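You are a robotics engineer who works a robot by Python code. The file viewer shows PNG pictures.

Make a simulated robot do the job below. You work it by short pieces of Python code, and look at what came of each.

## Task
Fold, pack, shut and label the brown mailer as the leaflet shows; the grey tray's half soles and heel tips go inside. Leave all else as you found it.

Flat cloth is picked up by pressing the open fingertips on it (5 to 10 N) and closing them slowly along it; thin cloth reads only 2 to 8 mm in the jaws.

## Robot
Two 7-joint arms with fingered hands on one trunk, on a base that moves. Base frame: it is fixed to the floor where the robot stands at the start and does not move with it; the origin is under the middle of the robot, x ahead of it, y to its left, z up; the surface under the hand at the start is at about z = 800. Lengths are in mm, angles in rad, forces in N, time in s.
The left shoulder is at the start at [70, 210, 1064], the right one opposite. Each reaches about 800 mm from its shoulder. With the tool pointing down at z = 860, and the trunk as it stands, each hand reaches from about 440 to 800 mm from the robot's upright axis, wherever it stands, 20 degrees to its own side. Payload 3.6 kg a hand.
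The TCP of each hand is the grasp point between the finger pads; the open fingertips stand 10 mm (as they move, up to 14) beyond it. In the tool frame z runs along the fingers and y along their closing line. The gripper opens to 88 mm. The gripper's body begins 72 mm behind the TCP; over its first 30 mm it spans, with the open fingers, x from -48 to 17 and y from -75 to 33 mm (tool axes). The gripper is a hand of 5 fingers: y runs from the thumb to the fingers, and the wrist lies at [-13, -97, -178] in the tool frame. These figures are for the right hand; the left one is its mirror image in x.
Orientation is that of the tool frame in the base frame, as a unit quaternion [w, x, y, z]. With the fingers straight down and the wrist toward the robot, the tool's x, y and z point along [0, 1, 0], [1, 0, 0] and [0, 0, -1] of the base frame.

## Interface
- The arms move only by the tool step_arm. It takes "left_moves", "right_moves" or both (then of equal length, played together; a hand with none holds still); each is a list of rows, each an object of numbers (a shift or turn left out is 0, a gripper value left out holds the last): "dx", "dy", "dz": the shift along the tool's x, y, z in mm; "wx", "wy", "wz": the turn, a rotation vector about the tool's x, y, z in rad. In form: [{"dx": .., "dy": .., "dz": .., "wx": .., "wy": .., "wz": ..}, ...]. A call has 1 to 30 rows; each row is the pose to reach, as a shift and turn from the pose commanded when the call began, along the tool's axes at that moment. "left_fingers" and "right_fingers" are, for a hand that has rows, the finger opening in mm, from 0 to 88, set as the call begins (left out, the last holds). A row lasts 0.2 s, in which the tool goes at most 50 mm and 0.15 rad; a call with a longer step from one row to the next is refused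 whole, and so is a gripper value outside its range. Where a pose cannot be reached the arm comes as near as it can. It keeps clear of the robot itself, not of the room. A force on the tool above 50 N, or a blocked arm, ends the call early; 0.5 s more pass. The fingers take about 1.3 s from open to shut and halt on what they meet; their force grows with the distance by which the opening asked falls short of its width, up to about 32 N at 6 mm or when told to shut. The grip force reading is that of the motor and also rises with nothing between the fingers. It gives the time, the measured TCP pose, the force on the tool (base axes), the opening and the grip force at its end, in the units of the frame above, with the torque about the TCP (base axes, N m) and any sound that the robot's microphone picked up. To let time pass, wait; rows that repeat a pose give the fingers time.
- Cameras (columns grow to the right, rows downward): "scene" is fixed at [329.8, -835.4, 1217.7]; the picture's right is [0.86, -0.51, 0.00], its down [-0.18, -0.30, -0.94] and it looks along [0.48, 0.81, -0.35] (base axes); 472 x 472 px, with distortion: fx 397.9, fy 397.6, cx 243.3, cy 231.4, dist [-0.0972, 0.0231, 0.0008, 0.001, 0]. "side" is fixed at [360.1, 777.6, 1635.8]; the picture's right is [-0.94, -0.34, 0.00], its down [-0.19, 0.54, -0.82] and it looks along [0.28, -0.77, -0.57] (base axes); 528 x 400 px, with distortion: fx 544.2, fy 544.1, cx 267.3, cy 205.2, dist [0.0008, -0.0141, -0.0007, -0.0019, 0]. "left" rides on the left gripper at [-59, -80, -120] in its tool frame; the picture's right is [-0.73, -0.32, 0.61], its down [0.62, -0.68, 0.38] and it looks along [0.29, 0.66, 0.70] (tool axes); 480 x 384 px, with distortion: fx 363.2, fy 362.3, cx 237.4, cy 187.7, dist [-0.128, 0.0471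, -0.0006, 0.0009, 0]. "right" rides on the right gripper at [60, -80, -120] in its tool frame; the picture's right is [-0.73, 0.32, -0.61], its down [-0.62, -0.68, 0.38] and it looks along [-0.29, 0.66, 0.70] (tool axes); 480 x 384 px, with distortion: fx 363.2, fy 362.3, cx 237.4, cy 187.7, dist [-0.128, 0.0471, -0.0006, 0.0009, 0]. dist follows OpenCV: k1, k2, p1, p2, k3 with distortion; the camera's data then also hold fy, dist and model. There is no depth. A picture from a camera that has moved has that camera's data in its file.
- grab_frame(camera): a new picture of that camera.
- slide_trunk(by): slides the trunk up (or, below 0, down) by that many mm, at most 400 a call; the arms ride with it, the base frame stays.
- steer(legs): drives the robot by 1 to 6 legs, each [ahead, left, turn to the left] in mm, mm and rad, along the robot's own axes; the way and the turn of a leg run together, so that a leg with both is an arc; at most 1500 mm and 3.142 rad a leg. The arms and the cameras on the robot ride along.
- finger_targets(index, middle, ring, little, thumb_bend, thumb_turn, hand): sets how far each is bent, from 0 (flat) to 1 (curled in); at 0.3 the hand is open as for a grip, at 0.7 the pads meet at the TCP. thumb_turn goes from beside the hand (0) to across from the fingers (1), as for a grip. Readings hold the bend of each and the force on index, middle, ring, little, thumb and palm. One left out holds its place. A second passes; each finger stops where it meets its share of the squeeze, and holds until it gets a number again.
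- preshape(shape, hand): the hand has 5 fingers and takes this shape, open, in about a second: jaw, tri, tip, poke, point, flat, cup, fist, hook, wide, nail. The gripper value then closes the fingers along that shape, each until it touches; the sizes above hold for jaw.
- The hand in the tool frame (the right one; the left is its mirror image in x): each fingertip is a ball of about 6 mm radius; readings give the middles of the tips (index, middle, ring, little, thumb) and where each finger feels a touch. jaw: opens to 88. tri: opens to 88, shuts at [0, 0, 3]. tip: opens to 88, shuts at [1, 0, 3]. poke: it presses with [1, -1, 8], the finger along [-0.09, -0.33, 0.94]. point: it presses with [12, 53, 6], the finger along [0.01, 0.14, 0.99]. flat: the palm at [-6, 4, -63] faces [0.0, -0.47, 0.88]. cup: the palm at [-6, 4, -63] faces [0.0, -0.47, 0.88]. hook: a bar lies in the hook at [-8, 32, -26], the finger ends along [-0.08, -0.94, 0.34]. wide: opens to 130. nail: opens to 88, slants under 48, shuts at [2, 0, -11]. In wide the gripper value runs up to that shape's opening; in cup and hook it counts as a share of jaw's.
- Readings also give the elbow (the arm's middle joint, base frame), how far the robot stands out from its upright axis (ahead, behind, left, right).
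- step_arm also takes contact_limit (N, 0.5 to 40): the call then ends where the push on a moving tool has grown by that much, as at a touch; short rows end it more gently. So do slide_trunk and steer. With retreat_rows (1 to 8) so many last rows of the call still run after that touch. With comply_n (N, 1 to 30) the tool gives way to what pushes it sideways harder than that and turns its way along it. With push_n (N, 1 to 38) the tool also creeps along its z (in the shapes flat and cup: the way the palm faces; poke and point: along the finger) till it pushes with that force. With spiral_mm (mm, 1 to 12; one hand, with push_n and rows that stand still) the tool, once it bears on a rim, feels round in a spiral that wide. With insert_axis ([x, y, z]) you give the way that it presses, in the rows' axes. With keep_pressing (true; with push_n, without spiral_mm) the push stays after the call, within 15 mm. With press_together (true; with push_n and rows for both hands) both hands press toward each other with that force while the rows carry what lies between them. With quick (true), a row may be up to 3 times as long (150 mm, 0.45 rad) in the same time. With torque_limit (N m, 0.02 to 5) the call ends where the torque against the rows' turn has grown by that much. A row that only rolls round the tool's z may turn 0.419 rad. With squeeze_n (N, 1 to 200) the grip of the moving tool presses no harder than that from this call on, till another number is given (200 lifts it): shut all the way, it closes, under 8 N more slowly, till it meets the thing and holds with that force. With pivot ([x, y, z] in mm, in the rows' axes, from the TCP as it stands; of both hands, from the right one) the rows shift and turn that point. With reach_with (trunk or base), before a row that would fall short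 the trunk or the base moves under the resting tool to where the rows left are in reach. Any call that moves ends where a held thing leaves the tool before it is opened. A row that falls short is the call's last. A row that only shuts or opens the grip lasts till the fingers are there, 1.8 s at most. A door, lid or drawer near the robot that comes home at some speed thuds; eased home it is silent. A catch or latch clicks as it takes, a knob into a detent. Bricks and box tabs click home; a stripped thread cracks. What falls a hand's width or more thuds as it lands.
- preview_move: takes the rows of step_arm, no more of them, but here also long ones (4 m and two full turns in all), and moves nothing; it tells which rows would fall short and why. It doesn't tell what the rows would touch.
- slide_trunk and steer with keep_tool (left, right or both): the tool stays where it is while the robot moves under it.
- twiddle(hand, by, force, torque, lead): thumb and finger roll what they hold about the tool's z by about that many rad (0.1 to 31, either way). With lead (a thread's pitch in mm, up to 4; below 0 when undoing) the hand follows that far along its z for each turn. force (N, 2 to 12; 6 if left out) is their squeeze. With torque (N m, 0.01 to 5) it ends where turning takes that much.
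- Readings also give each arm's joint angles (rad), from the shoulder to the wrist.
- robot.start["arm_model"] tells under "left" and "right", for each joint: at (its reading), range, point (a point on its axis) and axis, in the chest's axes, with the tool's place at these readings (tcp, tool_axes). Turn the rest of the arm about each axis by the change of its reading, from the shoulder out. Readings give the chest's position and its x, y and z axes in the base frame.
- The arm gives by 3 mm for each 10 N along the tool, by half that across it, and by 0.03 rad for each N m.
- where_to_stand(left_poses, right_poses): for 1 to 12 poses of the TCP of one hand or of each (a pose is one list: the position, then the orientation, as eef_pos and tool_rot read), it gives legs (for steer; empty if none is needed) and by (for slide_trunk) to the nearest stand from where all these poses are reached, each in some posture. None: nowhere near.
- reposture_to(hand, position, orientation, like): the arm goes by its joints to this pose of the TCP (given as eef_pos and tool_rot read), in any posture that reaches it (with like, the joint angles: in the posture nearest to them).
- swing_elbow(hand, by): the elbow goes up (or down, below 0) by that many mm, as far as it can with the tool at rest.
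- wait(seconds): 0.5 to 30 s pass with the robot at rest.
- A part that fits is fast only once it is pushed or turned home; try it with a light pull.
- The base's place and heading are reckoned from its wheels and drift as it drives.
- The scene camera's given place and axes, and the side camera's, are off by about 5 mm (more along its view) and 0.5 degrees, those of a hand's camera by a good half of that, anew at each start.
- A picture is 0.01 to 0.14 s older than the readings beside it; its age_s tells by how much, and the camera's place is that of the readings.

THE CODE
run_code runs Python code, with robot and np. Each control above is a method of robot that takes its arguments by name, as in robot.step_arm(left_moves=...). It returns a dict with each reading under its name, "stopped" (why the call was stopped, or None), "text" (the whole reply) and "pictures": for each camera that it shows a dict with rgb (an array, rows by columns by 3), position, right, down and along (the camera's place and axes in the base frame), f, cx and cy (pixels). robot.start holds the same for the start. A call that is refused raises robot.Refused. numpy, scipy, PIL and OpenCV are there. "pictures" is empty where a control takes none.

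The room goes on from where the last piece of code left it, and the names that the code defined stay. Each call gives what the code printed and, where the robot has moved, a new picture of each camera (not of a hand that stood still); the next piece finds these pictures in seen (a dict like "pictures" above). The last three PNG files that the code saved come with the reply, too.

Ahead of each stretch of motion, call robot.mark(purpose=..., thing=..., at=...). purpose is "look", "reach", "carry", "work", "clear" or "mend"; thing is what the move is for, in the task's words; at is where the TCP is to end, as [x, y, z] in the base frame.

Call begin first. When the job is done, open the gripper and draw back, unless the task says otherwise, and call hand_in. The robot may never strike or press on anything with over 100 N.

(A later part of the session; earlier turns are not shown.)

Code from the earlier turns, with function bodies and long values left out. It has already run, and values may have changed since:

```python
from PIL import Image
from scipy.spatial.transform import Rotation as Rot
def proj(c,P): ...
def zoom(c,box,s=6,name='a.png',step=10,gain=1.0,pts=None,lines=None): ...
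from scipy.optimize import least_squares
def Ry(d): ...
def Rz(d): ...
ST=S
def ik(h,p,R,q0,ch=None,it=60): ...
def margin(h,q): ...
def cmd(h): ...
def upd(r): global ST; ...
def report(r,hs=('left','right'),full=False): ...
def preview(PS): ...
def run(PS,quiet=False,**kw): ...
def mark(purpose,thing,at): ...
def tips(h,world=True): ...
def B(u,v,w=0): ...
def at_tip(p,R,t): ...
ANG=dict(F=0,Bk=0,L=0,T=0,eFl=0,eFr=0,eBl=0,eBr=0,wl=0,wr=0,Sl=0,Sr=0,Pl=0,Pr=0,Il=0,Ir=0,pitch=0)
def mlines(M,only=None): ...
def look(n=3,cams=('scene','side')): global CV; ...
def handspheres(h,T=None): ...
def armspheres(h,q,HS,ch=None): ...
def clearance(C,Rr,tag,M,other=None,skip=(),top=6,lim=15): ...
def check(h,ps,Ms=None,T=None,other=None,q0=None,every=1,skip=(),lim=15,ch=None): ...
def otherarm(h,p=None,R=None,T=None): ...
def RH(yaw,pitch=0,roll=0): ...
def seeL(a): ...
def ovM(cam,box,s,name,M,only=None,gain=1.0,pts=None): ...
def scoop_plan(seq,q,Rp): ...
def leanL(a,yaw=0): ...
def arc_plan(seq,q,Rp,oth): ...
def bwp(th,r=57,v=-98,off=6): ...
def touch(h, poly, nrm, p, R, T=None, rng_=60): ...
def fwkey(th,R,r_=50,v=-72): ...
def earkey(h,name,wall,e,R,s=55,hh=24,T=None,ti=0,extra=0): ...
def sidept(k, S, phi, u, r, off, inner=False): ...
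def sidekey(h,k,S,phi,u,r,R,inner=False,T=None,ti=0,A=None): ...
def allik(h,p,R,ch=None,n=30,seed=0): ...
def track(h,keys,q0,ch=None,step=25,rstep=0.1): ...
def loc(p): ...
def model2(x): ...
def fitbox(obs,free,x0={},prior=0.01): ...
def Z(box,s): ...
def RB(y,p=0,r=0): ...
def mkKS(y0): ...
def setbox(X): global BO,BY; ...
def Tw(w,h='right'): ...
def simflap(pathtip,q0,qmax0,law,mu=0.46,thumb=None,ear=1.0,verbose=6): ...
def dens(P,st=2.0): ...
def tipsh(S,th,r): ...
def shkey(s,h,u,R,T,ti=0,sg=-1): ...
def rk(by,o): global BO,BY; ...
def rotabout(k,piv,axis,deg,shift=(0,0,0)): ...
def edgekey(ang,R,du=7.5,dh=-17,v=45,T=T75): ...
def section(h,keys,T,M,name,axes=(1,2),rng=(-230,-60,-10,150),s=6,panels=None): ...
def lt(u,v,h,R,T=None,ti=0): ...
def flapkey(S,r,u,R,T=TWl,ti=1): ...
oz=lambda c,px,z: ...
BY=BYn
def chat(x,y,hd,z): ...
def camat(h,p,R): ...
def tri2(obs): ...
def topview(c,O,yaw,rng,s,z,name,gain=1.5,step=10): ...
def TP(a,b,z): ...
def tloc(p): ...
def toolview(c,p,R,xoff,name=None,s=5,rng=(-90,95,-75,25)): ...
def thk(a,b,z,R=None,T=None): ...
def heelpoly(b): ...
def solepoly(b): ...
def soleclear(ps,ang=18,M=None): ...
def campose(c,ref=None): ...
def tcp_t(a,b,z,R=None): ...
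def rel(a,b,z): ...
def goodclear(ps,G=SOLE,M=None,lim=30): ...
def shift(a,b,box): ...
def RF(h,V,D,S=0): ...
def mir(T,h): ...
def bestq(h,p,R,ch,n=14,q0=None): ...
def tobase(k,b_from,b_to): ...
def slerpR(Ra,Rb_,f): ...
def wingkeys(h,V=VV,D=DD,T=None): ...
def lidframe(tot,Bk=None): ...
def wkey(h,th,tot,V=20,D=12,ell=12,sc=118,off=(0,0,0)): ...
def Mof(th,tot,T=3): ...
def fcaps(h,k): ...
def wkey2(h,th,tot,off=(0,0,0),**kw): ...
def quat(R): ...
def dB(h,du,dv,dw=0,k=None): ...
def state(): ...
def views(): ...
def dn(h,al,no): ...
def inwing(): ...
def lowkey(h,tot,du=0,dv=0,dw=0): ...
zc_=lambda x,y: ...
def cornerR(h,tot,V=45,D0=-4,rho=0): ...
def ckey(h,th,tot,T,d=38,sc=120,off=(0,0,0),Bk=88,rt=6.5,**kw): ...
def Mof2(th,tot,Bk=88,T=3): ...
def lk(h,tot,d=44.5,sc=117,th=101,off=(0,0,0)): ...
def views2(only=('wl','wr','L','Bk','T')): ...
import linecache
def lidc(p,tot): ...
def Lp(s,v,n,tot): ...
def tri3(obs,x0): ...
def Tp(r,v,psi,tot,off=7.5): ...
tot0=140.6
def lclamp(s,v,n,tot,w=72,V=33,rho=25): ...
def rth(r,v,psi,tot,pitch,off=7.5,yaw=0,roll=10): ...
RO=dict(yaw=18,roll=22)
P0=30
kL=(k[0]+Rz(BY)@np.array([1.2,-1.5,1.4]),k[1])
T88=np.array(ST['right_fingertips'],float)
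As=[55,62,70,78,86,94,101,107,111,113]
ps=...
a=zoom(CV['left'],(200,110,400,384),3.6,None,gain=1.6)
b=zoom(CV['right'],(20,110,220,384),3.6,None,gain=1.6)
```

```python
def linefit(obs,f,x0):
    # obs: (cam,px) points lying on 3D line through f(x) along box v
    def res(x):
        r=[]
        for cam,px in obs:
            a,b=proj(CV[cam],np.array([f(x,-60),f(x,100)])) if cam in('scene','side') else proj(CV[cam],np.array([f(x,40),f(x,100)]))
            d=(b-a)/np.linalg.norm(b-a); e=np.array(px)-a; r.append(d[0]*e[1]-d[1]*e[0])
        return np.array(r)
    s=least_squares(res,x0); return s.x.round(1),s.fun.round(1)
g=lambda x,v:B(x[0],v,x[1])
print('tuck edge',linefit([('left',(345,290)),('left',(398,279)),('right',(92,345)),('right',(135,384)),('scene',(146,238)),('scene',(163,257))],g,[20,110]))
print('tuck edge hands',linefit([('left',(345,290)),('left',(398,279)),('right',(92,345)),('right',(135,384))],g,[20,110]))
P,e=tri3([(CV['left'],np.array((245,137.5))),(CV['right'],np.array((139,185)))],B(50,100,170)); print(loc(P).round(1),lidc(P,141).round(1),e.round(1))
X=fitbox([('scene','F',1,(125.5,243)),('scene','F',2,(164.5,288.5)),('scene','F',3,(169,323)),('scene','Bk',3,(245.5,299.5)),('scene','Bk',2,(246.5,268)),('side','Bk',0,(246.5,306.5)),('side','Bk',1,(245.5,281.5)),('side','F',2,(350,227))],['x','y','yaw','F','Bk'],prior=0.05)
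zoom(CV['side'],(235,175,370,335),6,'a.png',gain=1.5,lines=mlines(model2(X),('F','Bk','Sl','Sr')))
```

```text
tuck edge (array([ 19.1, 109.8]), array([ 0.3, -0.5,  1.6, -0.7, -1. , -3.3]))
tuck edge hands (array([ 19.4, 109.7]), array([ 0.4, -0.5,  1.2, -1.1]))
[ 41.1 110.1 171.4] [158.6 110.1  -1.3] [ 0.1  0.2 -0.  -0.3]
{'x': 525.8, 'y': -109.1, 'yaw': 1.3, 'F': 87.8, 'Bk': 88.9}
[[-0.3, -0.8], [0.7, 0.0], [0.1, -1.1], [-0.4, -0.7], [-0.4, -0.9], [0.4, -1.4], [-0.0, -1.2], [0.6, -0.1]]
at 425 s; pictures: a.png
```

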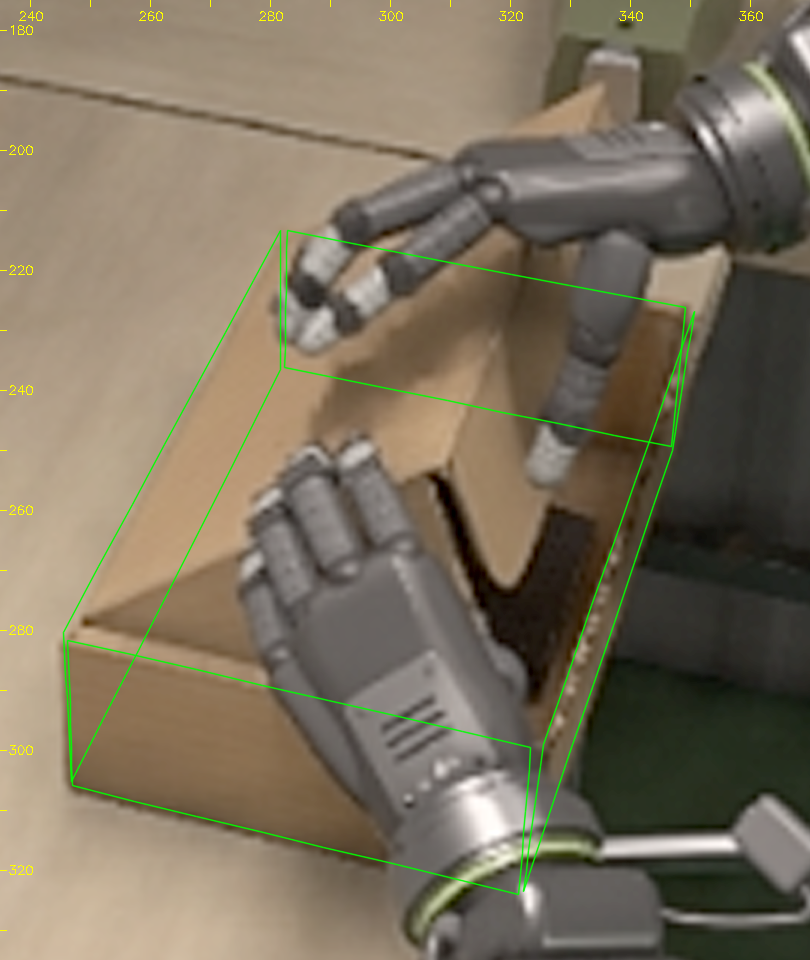

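```python
TL=np.array(ST['left_fingertips'],float); TL[4]=[0,-45,1.5]
Rl0=cmd('left')[1]; Rl1=RH(BY-58,-30,0)
def lidx(s,v,tot,R,n=-6): return at_tip(Lp(s,v,n,tot),R,TL[0])
print(lidc(cmd('left')[0]+Rl0@TL[0],141).round(1), np.degrees(Rot.from_matrix(Rl1@Rl0.T).magnitude()))
f=np.array([.06,.17,.3,.43,.56,.69,.81,.91,.97,1,1,1,1,1,1,1])
tt=np.array([141,141,141,141.2,141.8,142.8,144.2,146,148.2,150.6,153,155.3,157.3,158.9,160,160.5])
ss=np.array([121,121,120,116,109,100,92,85,80,78,78,78,78,78,78,78])
pl=[lidx(s,94,t,slerpR(Rl0,Rl1,a)) for s,t,a in zip(ss,tt,f)]
g_=np.clip(np.arange(1,17)/9,0,1); g_=g_*g_*(3-2*g_)
psi=113-6*g_; rr=48.5-3.5*np.clip((tt-141)/19.5,0,1)
pr=[rth(r_,52,a,t-0.5*b,36+2*b,off=7,yaw=18-18*b,roll=22-4*b) for r_,a,t,b in zip(rr,psi,tt,g_)]
ql=np.array(ST['left_joint angles']); qr=np.array(ST['right_joint angles']); HL=handspheres('left',TL); HR=handspheres('right',T88)
for i in range(16):
    ql,e1,_,_=ik('left',*pl[i],ql); qr,e2,_,_=ik('right',*pr[i],qr); M=Mof2(91,tt[i],90,psi[i]-3)
    A=armspheres('left',ql,HL); Bq=armspheres('right',qr,HR)
    print(i,'m %.2f %.2f'%(margin('left',ql).min(),margin('right',qr).min()),[c for c in clearance(*A[:3],M,Bq[:3],lim=12) if c[2]!='f0_5' or c[1]!='L'],'|',[c for c in clearance(*Bq[:3],M,None,lim=12) if c[1]!='T' or c[2]!='f4_5'])
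print(max(Rot.from_matrix(a[1]@b[1].T).magnitude() for a,b in zip(pl[1:],pl[:-1])))
preview({'left':pl,'right':pr})
```

```text
[121.8  92.3  -5.9] 48.57027961446373
0 m 0.66 0.36 [(2.7, 'wl', 'f2_5')] | []
1 m 0.63 0.35 [(3.0, 'wl', 'f4_5'), (11.7, 'Il', 'f4_5')] | []
2 m 0.59 0.34 [(4.3, 'wl', 'f4_5')] | []
3 m 0.57 0.33 [(6.8, 'wl', 'f2_5')] | []
4 m 0.57 0.32 [(8.5, 'wl', 'f2_5')] | []
5 m 0.57 0.32 [(10.1, 'wl', 'f2_5')] | []
6 m 0.57 0.32 [(10.9, 'wl', 'f1_5')] | []
7 m 0.57 0.33 [(11.3, 'wl', 'f1_5')] | []
8 m 0.57 0.34 [(11.5, 'wl', 'f1_5')] | []
9 m 0.57 0.34 [(11.4, 'wl', 'f1_5')] | []
10 m 0.57 0.35 [(11.1, 'wl', 'f1_5')] | []
11 m 0.57 0.37 [(10.8, 'wl', 'f1_5')] | []
12 m 0.57 0.38 [(10.6, 'wl', 'f2_5')] | []
13 m 0.57 0.38 [(10.1, 'wl', 'f2_5')] | [(9.4, 'F', 'f4_5')]
14 m 0.57 0.39 [(9.7, 'wl', 'f2_5')] | [(6.9, 'F', 'f4_5')]
15 m 0.57 0.39 [(9.5, 'wl', 'f2_5')] | [(5.8, 'F', 'f4_5')]
0.1102024687252677
16 rows; every row is in reach
left fingertips at the last pose, as now bent (base frame): [[614.0, -11.0, 906.0], [624.0, -4.0, 906.0], [635.0, 6.0, 908.0], [640.0, 19.0, 916.0], [583.0, 42.0, 872.0]]
right fingertips at the last pose, as now bent (base frame): [[607.0, -50.0, 945.0], [612.0, -63.0, 941.0], [613.0, -77.0, 941.0], [605.0, -95.0, 948.0], [531.0, -57.0, 884.0]]
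at 425 s; pictures: scene, side
```

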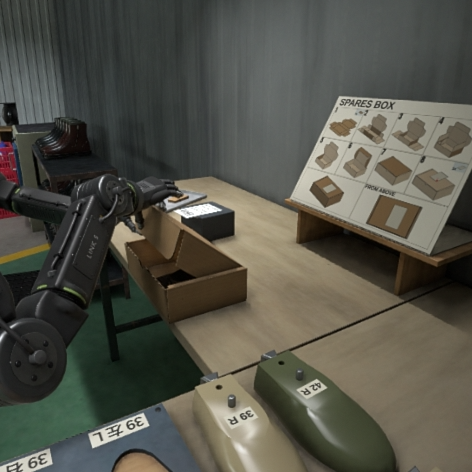

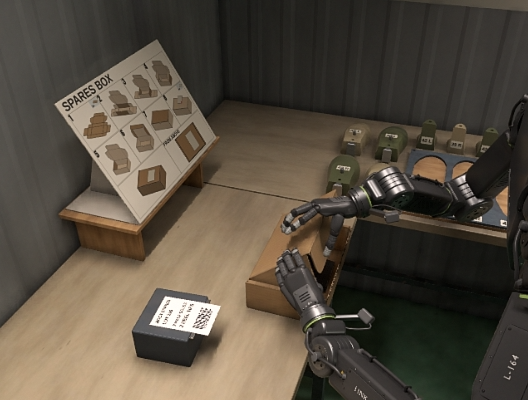

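```python
mark('work','lid and tuck flap of the brown mailer',pl[-1][0])
for h in ('left','right'): ST[h+'_touch']=[None]*5
r=upd(robot.finger_targets(thumb_bend=0.35,hand='left')); report(r,['left']); state()
print(np.round(ST['left_fingertips'],1).tolist(),[lidc(p,141).round(1).tolist() for p in tips('left')])
print(ST['right_finger forces'],lidc(tips('right')[4],141).round(1))
if lidc(tips('left')[4],141)[2]>69 and ST['left_finger forces'][4]<0.6:
    for h in ('left','right'): ST[h+'_touch']=[None]*5
    r=run({'left':pl[:11],'right':pr[:11]}); state(); ANG['L']=62; ANG['T']=104
    print([lidc(p,152).round(1).tolist() for p in tips('left')],lidc(tips('right')[4],152).round(1))
views2()
```

```text
t 425.9 stopped None [] {'left_mean force': [2.06, -0.56, 0.12], 'left_touch': [[-5.2, 32.0, 3.7], [8.8, 30.7, 2.9], [22.6, 30.8, -0.5], None, [-0.5, -33.6, -12.5]], 'right_mean force': [-3.46, 1.56, 1.84], 'right_touch': [None, None, None, None, [-2.7, -46.3, 4.4]]}
  left [576.2, -5.0, 926.1] F [1.8, -0.3, 0.5] w 60.4 ff [1.2, 0.9, 0.9, 0.1, 2.0, 0.0]  err [-0.2  2.1  0. ] 0.4deg q [0.13, 0.84, -0.69, 1.85, 0.27, 0.44, 1.01]
left F [ 1.8 -0.4  0.5] touch [[70.0, 94.0, 150.0], [80.0, 101.0, 142.0], [89.0, 110.0, 136.0], None, [29.0, 116.0, 101.0]] mid [ 83.5 101.  145.7]
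right F [-3.6  1.   2.5] touch [None, None, None, None, [24.0, 54.0, 125.0]] mid [101.5  73.5 179.3]
[[-3.8, 36.7, 2.6], [9.5, 36.2, 3.0], [23.6, 35.4, -0.3], [35.1, 30.4, -10.7], [1.1, -38.4, 4.2]] [[121.7, 95.6, -7.9], [109.5, 101.0, -8.2], [98.2, 110.0, -8.4], [92.1, 124.7, -4.7], [114.8, 102.5, 66.7]]
[0.0, 0.0, 0.0, 0.1, 3.6, 0.0] [145.7  54.   46.7]
at 426 s; pictures: scene, left, side, c.png, a.png, b.png
```

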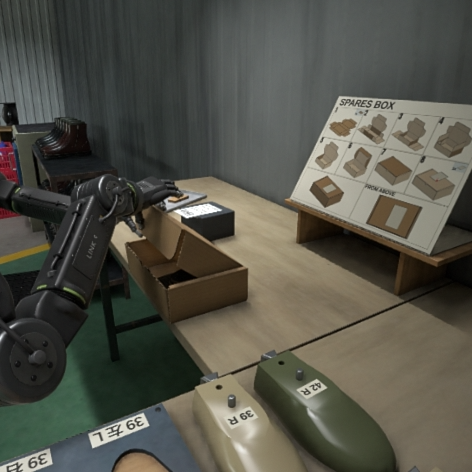

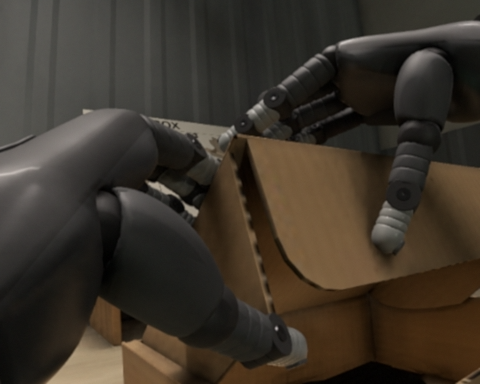

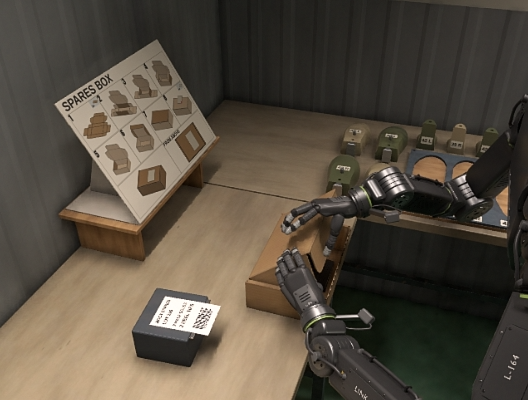

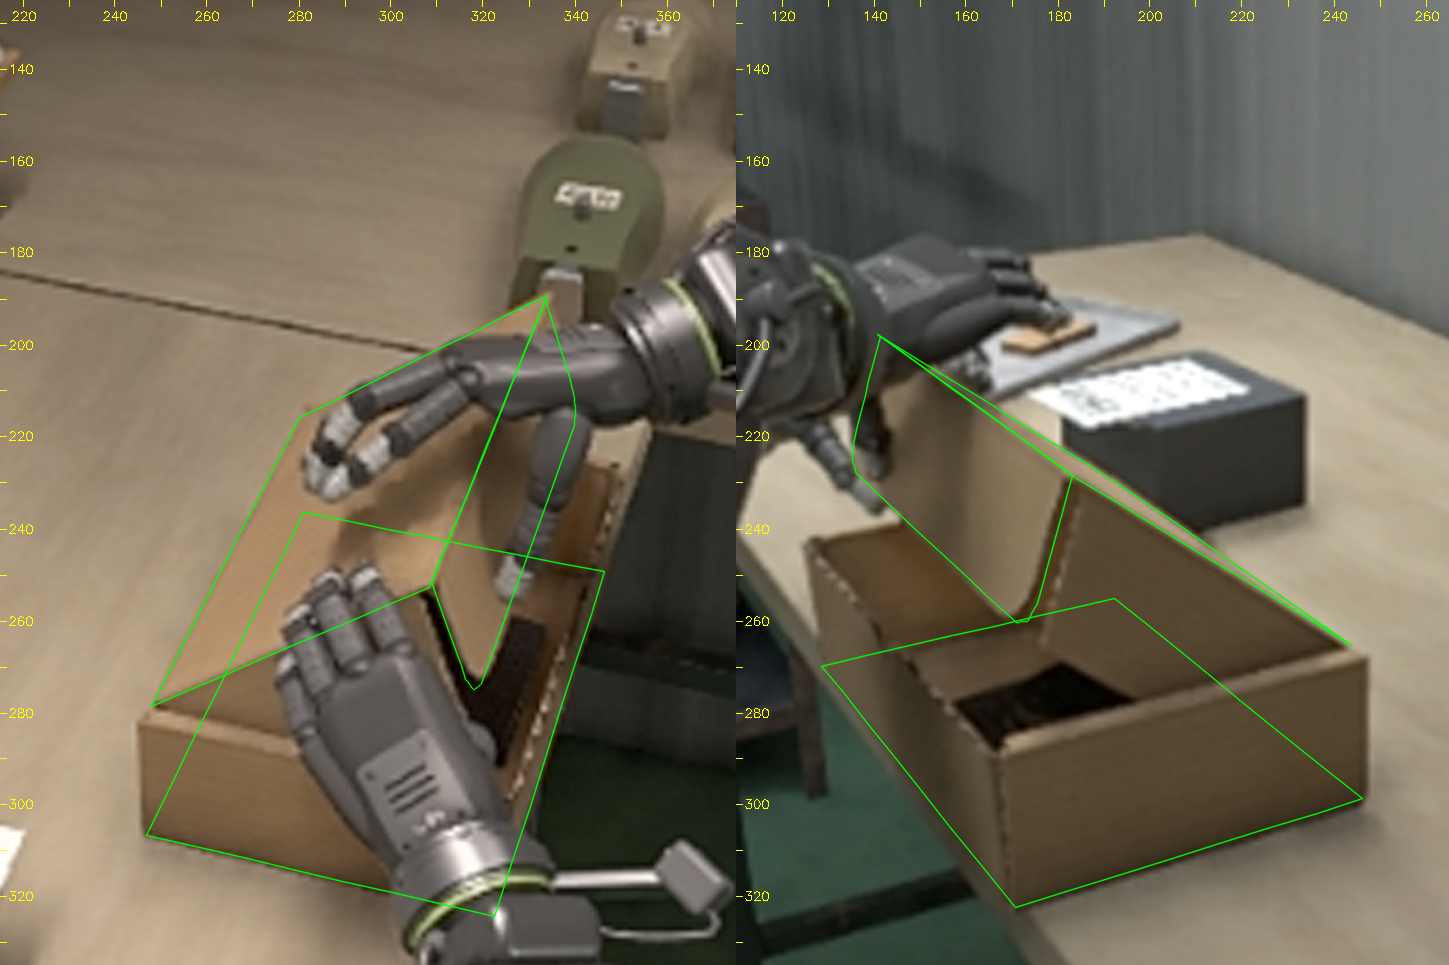

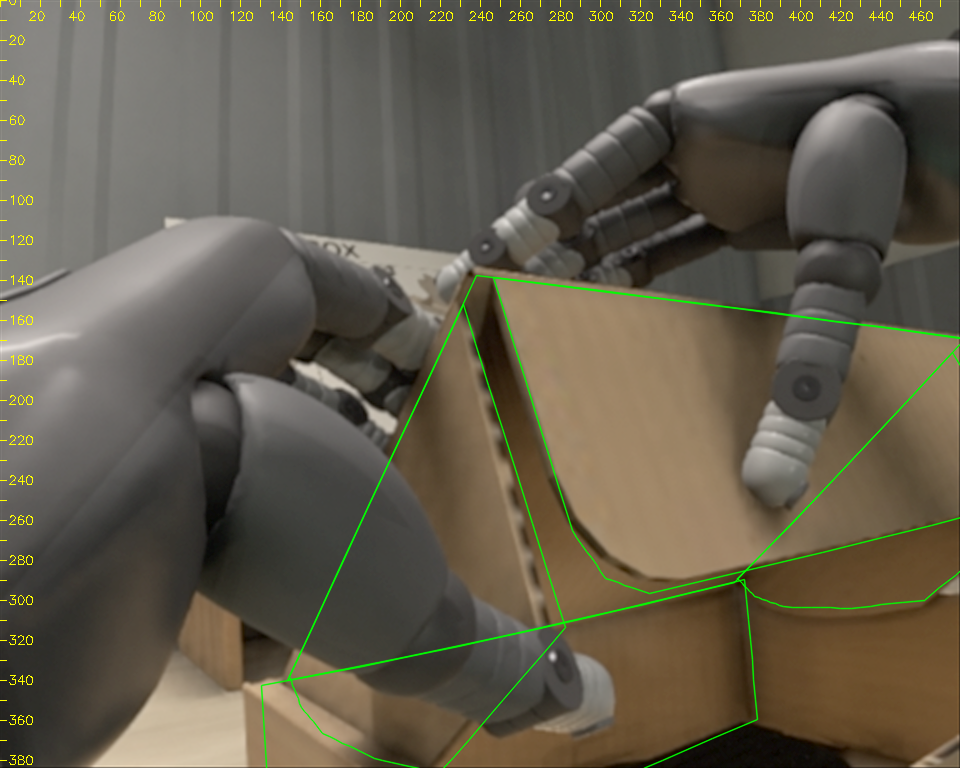

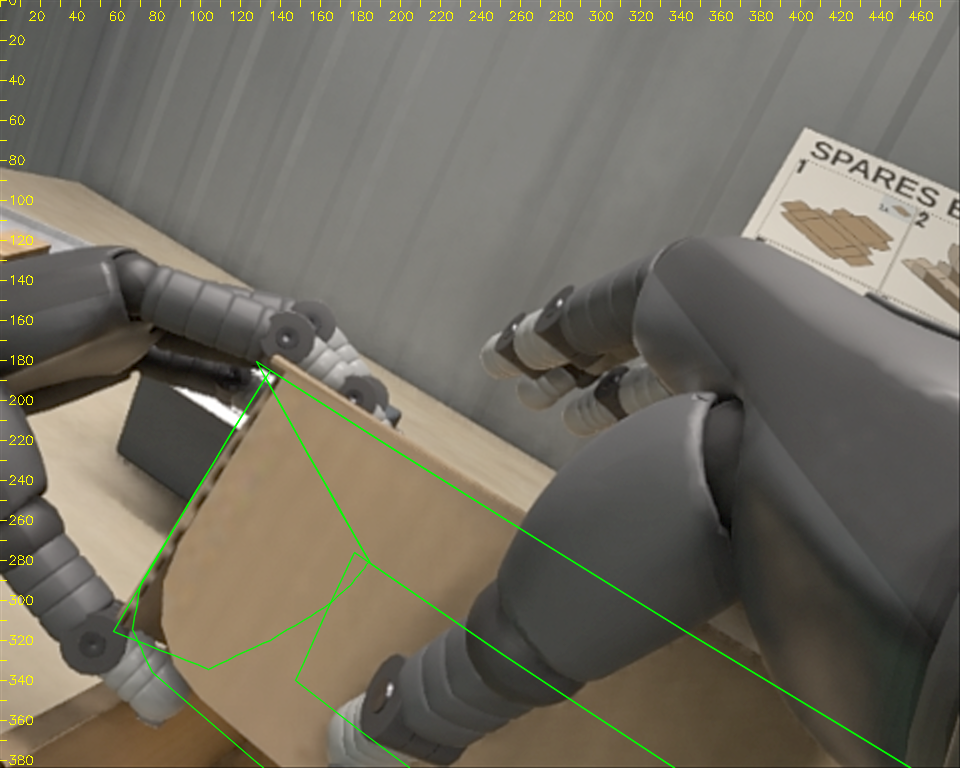

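```python
print(ST['left_bend'])
for h in ('left','right'): ST[h+'_touch']=[None]*5
r=upd(robot.finger_targets(thumb_bend=0.26,hand='left')); report(r,['left']); state()
print(np.round(ST['left_fingertips'],1).tolist(),[lidc(p,141).round(1).tolist() for p in tips('left')],ST['left_bend'])
print(ST['right_finger forces'],lidc(tips('right')[4],141).round(1))
if lidc(tips('left')[4],141)[2]>70 and ST['left_finger forces'][4]<0.6:
    TL=np.array(ST['left_fingertips'],float)
    pl=[lidx(s,94,t,slerpR(Rl0,Rl1,a),n=-6.5) for s,t,a in zip(ss,tt,f)]
    for h in ('left','right'): ST[h+'_touch']=[None]*5
    r=run({'left':pl[:11],'right':pr[:11]}); state(); ANG['L']=62; ANG['T']=104
    print([lidc(p,152).round(1).tolist() for p in tips('left')],lidc(tips('right')[4],152).round(1))
views2()
```

```text
[0.42, 0.43, 0.44, 0.49, 0.36, 1.0]
t 426.9 stopped None [] {'left_mean force': [1.34, 0.0, 0.77], 'left_touch': [[-5.4, 33.1, 2.5], [9.0, 32.9, 4.4], [23.5, 30.6, 0.6], None, None], 'right_mean force': [-2.75, 0.38, 1.83], 'right_touch': [None, None, None, None, [-2.3, -46.3, 3.9]]}
  left [576.3, -5.1, 926.1] F [2.2, 0.4, 1.8] w 69.9 ff [0.7, 0.6, 0.4, 0.0, 0.1, 0.0]  err [-0.1  2.   0. ] 0.4deg q [0.12, 0.84, -0.69, 1.85, 0.27, 0.44, 1.01]
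left F [2.2 0.3 1.8] touch [[71.0, 95.0, 151.0], [82.0, 100.0, 143.0], [90.0, 109.0, 135.0], None, None] mid [ 83.8 100.6 146.5]
right F [-3.8 -0.5  1. ] touch [None, None, None, None, [24.0, 52.0, 124.0]] mid [101.5  71.4 177.9]
[[-4.3, 38.3, 1.6], [9.1, 36.9, 3.0], [23.6, 35.4, -0.3], [35.1, 30.4, -10.7], [3.4, -46.5, 2.2]] [[122.5, 96.1, -9.6], [109.8, 100.6, -8.9], [98.1, 109.9, -8.4], [92.1, 124.6, -4.8], [113.3, 105.8, 74.5]] [0.41, 0.42, 0.43, 0.49, 0.34, 1.0]
[0.0, 0.0, 0.0, 0.0, 3.4, 0.1] [146.5  51.8  46.7]
t 429.7 stopped None [] {'left_touch': [[-6.4, 39.0, 4.6], None, None, None, None], 'right_touch': [None, None, None, None, [-0.9, -44.2, 4.7]], "left joints allow a turn about the tool's z of": [4.712, -1.571], "right joints allow a turn about the tool's z of": [0.524, -2.269]}
  left [603.0, 20.8, 898.1] F [1.0, -0.2, 3.3] w 74.2 ff [3.2, 0.0, 0.1, 0.0, 0.1, 0.0]  err [-1.3  2.3  1.2] 0.3deg q [1.25, 1.09, -1.79, 1.96, -0.09, 0.01, 1.31]
  right [568.7, -55.8, 934.7] F [-2.0, 0.6, 1.5] w 78.0 ff [0.0, 0.0, 0.0, 0.0, 2.7, 0.0]  err [-2.3  0.9  0.3] 0.1deg q [0.14, 0.21, -0.87, 2.17, -0.56, -1.0, 0.98]
left F [ 1.  -0.2  3.3] touch [[95.0, 93.0, 111.0], None, None, None, None] mid [106.9 103.9 110.9]
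right F [-2.   0.7  1.5] touch [None, None, None, None, [12.0, 53.0, 101.0]] mid [ 87.8  45.6 156.9]
[[77.9, 94.4, -6.8], [68.9, 103.9, -9.1], [60.5, 114.1, -16.0], [59.4, 128.3, -23.9], [88.3, 162.4, 47.4]] [153.2  51.9  45.2]
at 432 s; pictures: scene, right, left, side, c.png, a.png, b.png
```

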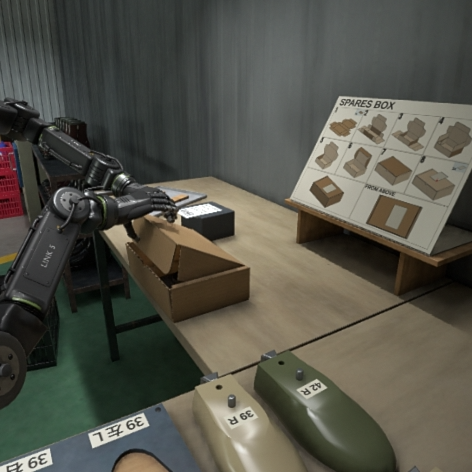

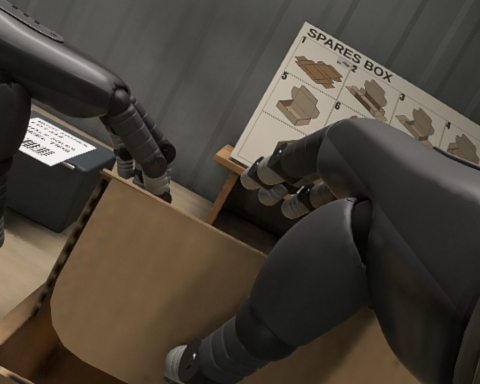

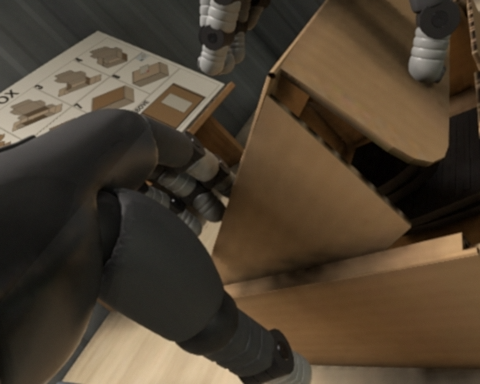

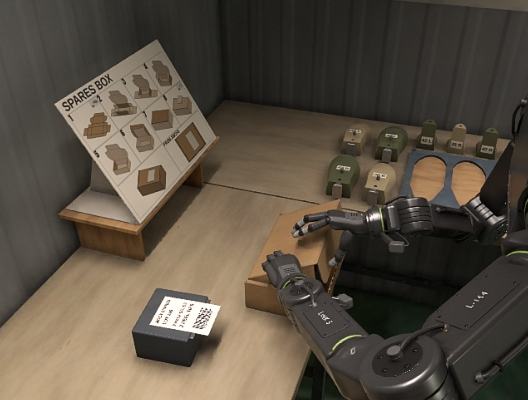

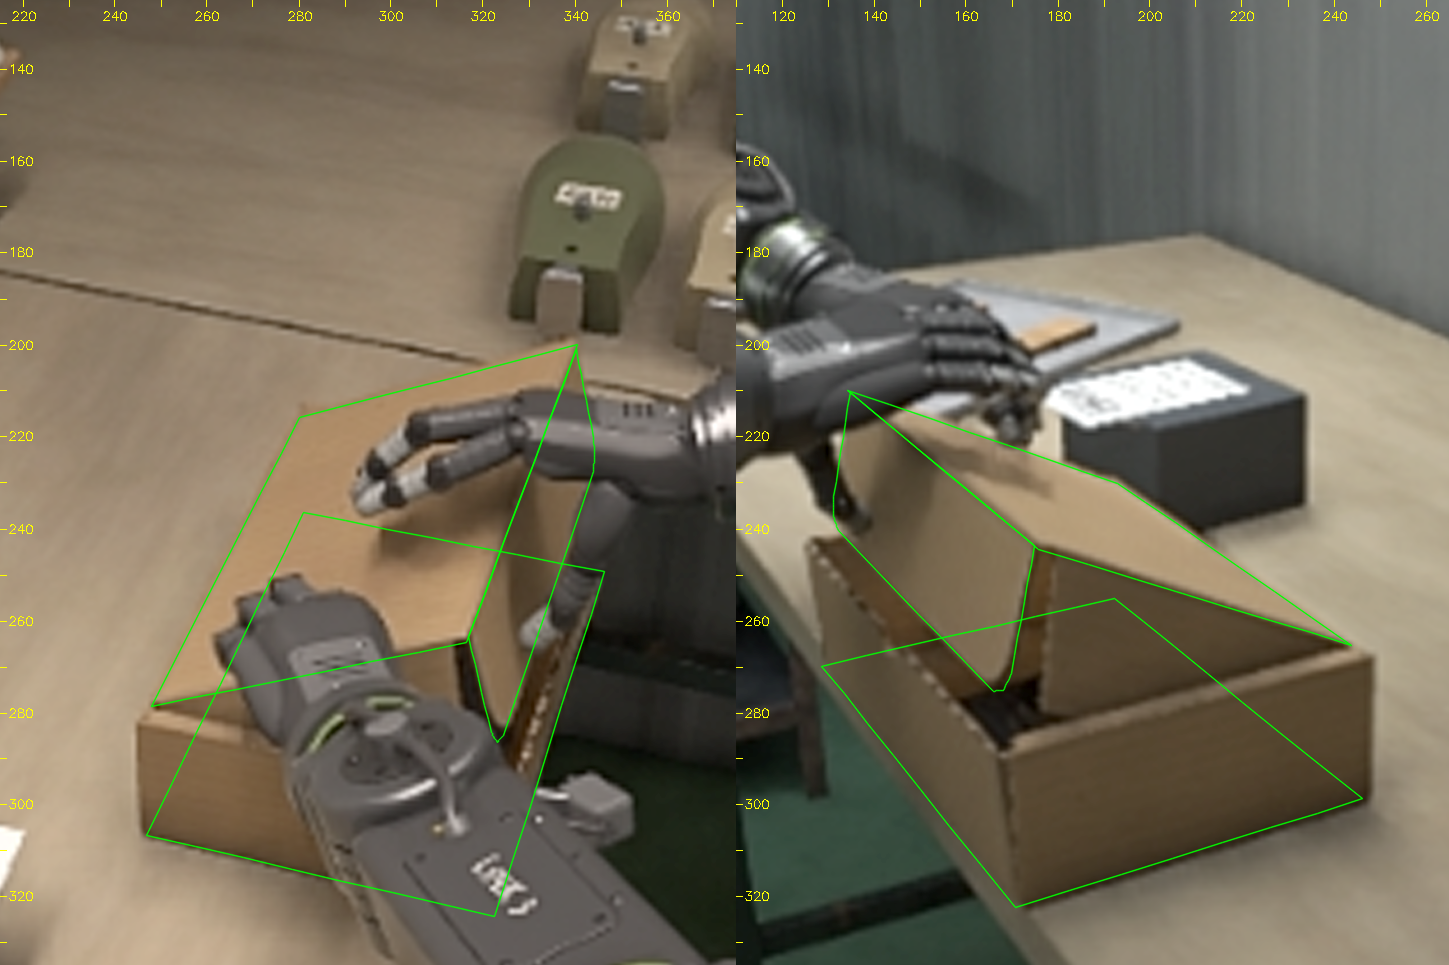

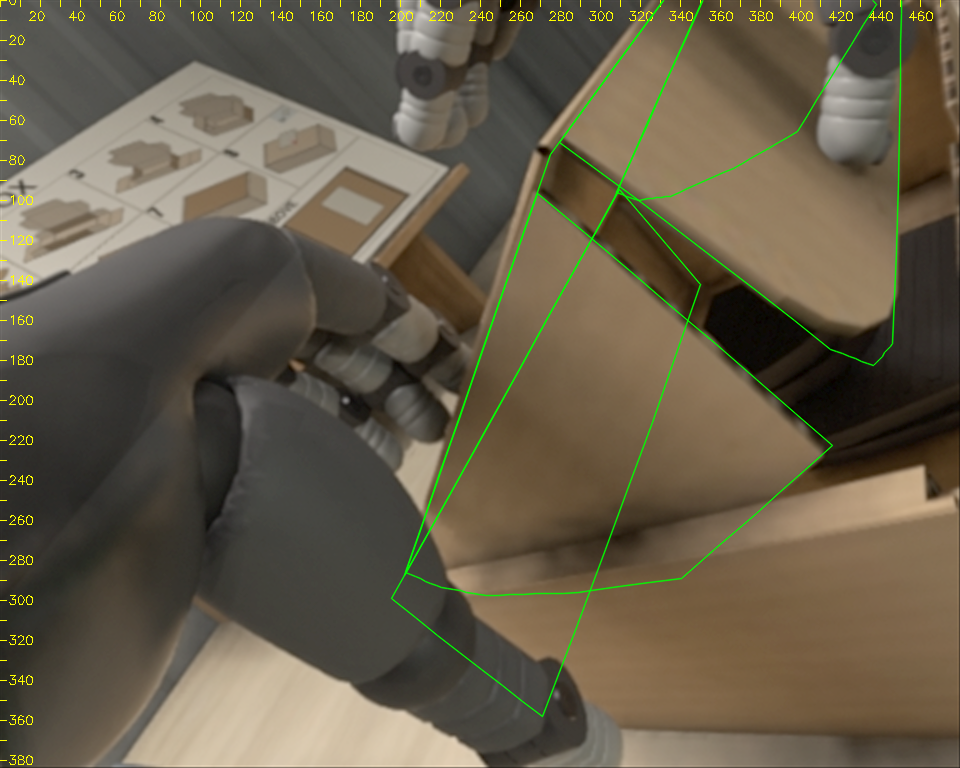

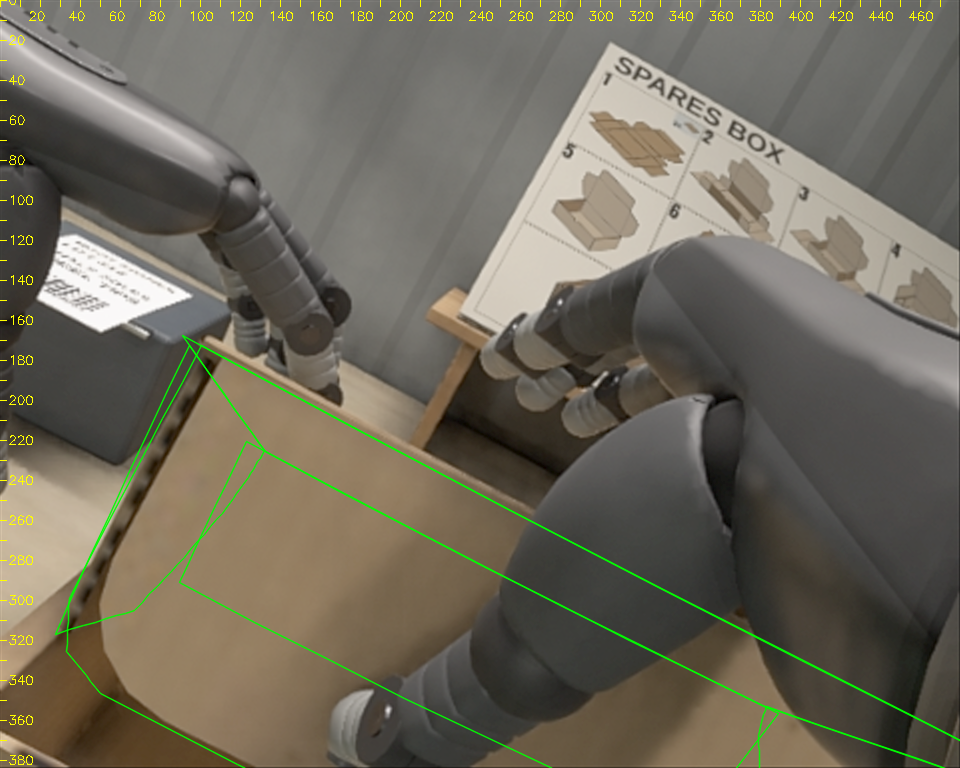

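```python
a=zoom(CV['left'],(340,0,480,280),3.4,None,gain=1.6); b=zoom(CV['right'],(0,284,180,384),4.5,None,gain=1.6)
H=np.zeros((a.shape[0],a.shape[1]+b.shape[1],3),np.uint8); H[:,:a.shape[1]]=a; H[:b.shape[0],a.shape[1]:]=b
Image.fromarray(H).save('a.png')
zoom(CV['scene'],(115,195,255,330),7,'b.png',gain=1.6)
print(ST['right_fingertips'],ST['right_bend'],ST['left_bend'],ST['left_fingertips'])
```

```text
[[5.3, 49.0, 2.3], [-8.4, 49.8, 4.5], [-23.1, 51.0, -0.5], [-35.5, 48.1, -15.7], [-0.2, -47.3, 0.0]] [0.3, 0.3, 0.3, 0.3, 0.38, 0.97] [0.38, 0.42, 0.44, 0.49, 0.34, 1.0] [[-3.6, 40.8, 2.7], [9.1, 36.9, 3.0], [23.6, 35.4, -0.3], [35.1, 30.4, -10.7], [3.4, -46.5, 2.2]]
at 432 s; pictures: a.png, b.png
```

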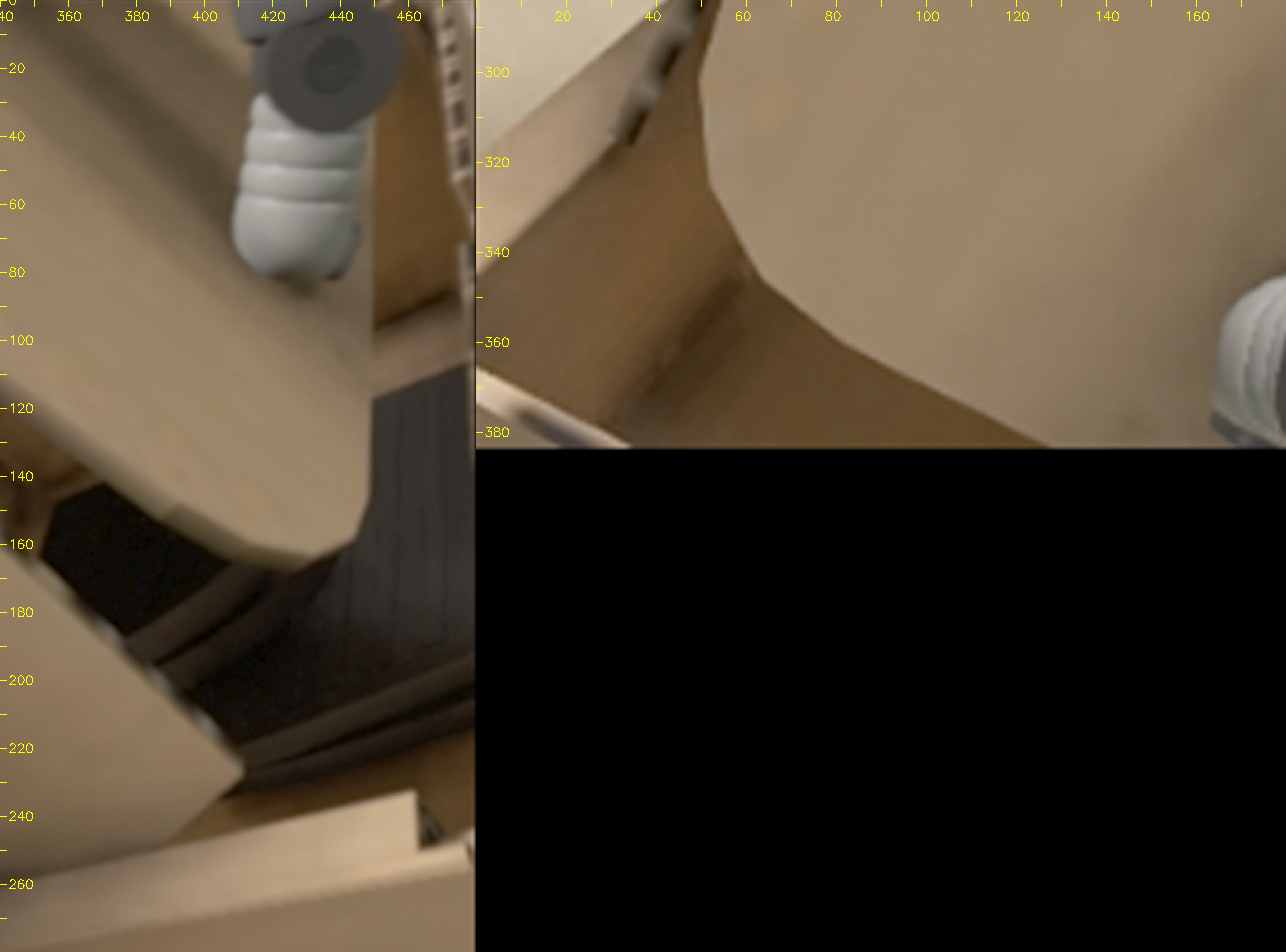

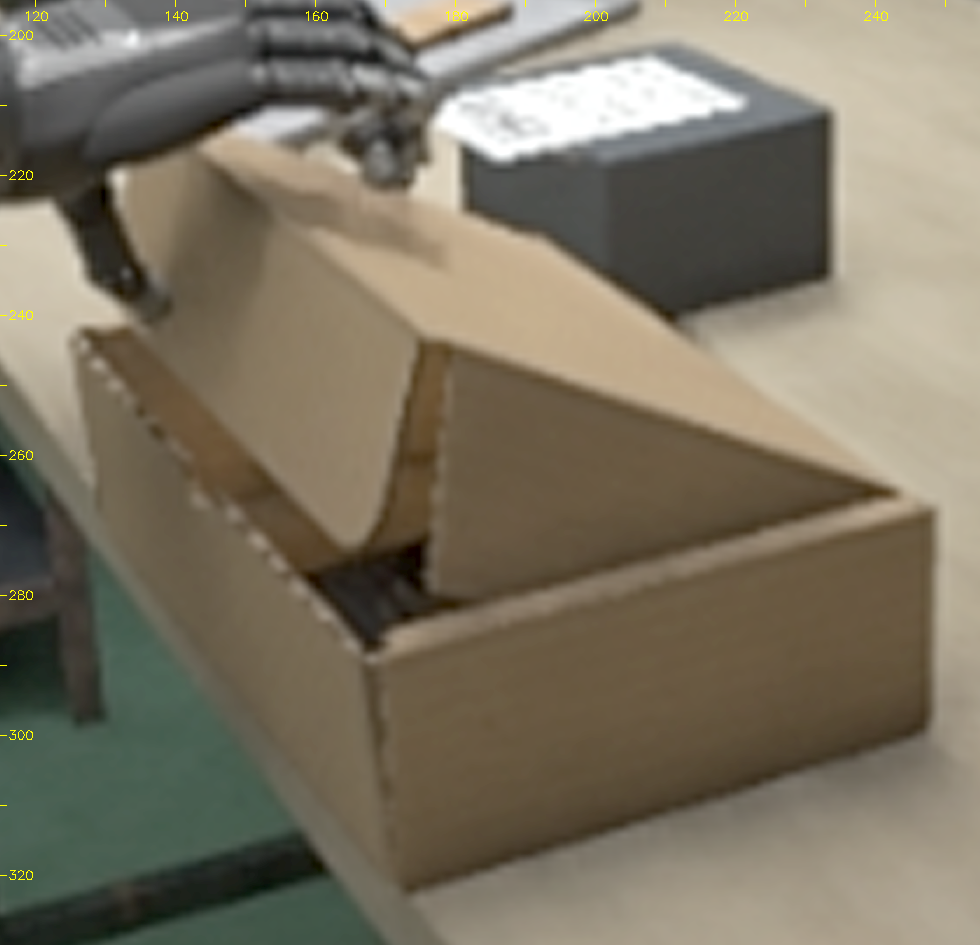

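```python
print('tuck edge',linefit([('left',(449.5,140)),('left',(449.5,60)),('right',(82,360.5)),('right',(126,382.5))],g,[10,85]))
print('front top inner',linefit([('left',(468,10)),('left',(472.5,52)),('right',(0,365)),('right',(35,383))],g,[0,70]))
X=fitbox([('scene','F',1,(126,243.5)),('scene','F',2,(167,288.5)),('scene','F',3,(171.5,322.5)),('scene','Bk',3,(247.5,299)),('scene','Bk',2,(248,267.5)),('side','Bk',0,(245.3,306.5)),('side','Bk',1,(244.7,281.5)),('left','L',1,(271,75)),('right','L',1,(102,170)),('left','wl',5,(412,227)),('right','wl',5,(34,316)),('scene','L',2,(178,243.5))],['x','y','yaw','F','Bk','L','wl'],prior=0.05)
```

```text
tuck edge (array([ 5.4, 84.8]), array([-1. ,  1.4, -0.1,  0. ]))
front top inner (array([ 3.4, 67.7]), array([ 1.5, -1.2,  0.3, -0.3]))
{'x': 528.7, 'y': -112.2, 'yaw': 2.1, 'F': 86.6, 'Bk': 89.8, 'L': 62.2, 'wl': 89.1}
[[-0.6, -0.7], [0.5, 0.4], [0.5, -0.5], [-0.3, -0.6], [-0.2, -0.6], [1.3, -1.8], [1.0, -1.5], [0.3, 0.6], [-0.5, -0.2], [-1.0, -1.7], [-0.5, -0.6], [-0.2, 0.9]]
at 432 s; pictures: none, as the robot has not moved
```

```python
setbox(X); totn=ANG['Bk']+ANG['L']
def hrot(k,deg,ds=0,turn=True):
    o=B(163.5,0,70.5); Q=Rz(BY)@Ry(-deg)@Rz(-BY); return o,Q
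def hmove(h,k,tip,deg,ds,tot):
    o=B(163.5,0,70.5); Q=Rz(BY)@Ry(-deg)@Rz(-BY); dL=Rz(BY)@lidframe(tot,90)[1]
    p=k[0]+k[1]@tip; p2=o+Q@(p+ds*dL-o); return (p2-k[1]@tip,k[1])
TR=np.array(ST['right_fingertips'],float); TL=np.array(ST['left_fingertips'],float)
kl,kr=cmd('left'),cmd('right')
dd=[0.4,1.3,2.8,4.6,6.3,7.7,8.4]; ds=[-2,-4.5,-6,-6,-6,-6,-6]
pl=[hmove('left',kl,TL[0],a,0,totn) for a in dd]; pr=[hmove('right',kr,TR[4],a,b,totn) for a,b in zip(dd,ds)]
print(loc(pr[-1][0]+pr[-1][1]@TR[4]).round(1),loc(pl[-1][0]+pl[-1][1]@TL[0]).round(1))
mark('work','lid and tuck flap of the brown mailer',pl[-1][0])
for h in ('left','right'): ST[h+'_touch']=[None]*5
r=run({'left':pl,'right':pr}); state(); ANG['L']+=8.4; ANG['T']=106
views2()
```

```text
[ 9.8 53.7 77. ] [ 91.5  94.8 101.8]
t 434.3 stopped None [] {'left_touch': [[-4.7, 37.8, 6.5], [6.2, 37.5, 9.9], None, None, None], 'right_touch': [None, None, None, None, [-0.1, -43.7, 2.5]], "left joints allow a turn about the tool's z of": [4.712, -1.571], "right joints allow a turn about the tool's z of": [0.524, -3.665]}
  left [597.6, 19.5, 888.5] F [1.6, 0.2, 3.6] w 72.9 ff [2.6, 0.9, 0.1, 0.0, 0.1, 0.0]  err [-1.4  1.2  1.7] 0.5deg q [1.18, 1.09, -1.74, 1.95, -0.1, 0.0, 1.28]
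  right [570.9, -57.3, 909.2] F [-2.5, -0.2, 0.0] w 77.4 ff [0.1, 0.0, 0.0, 0.1, 3.7, 0.0]  err [-2.8 -0.7  0. ] 0.2deg q [0.1, 0.22, -0.86, 2.1, -0.61, -0.92, 1.03]
left F [1.6 0.1 3.6] touch [[89.0, 96.0, 99.0], [99.0, 101.0, 96.0], None, None, None] mid [ 99.4 105.6 101.2]
right F [-2.5 -0.1  0. ] touch [None, None, None, None, [11.0, 54.0, 77.0]] mid [ 87.7  46.8 131.5]
at 437 s; pictures: scene, right, left, side, c.png, a.png, b.png
```

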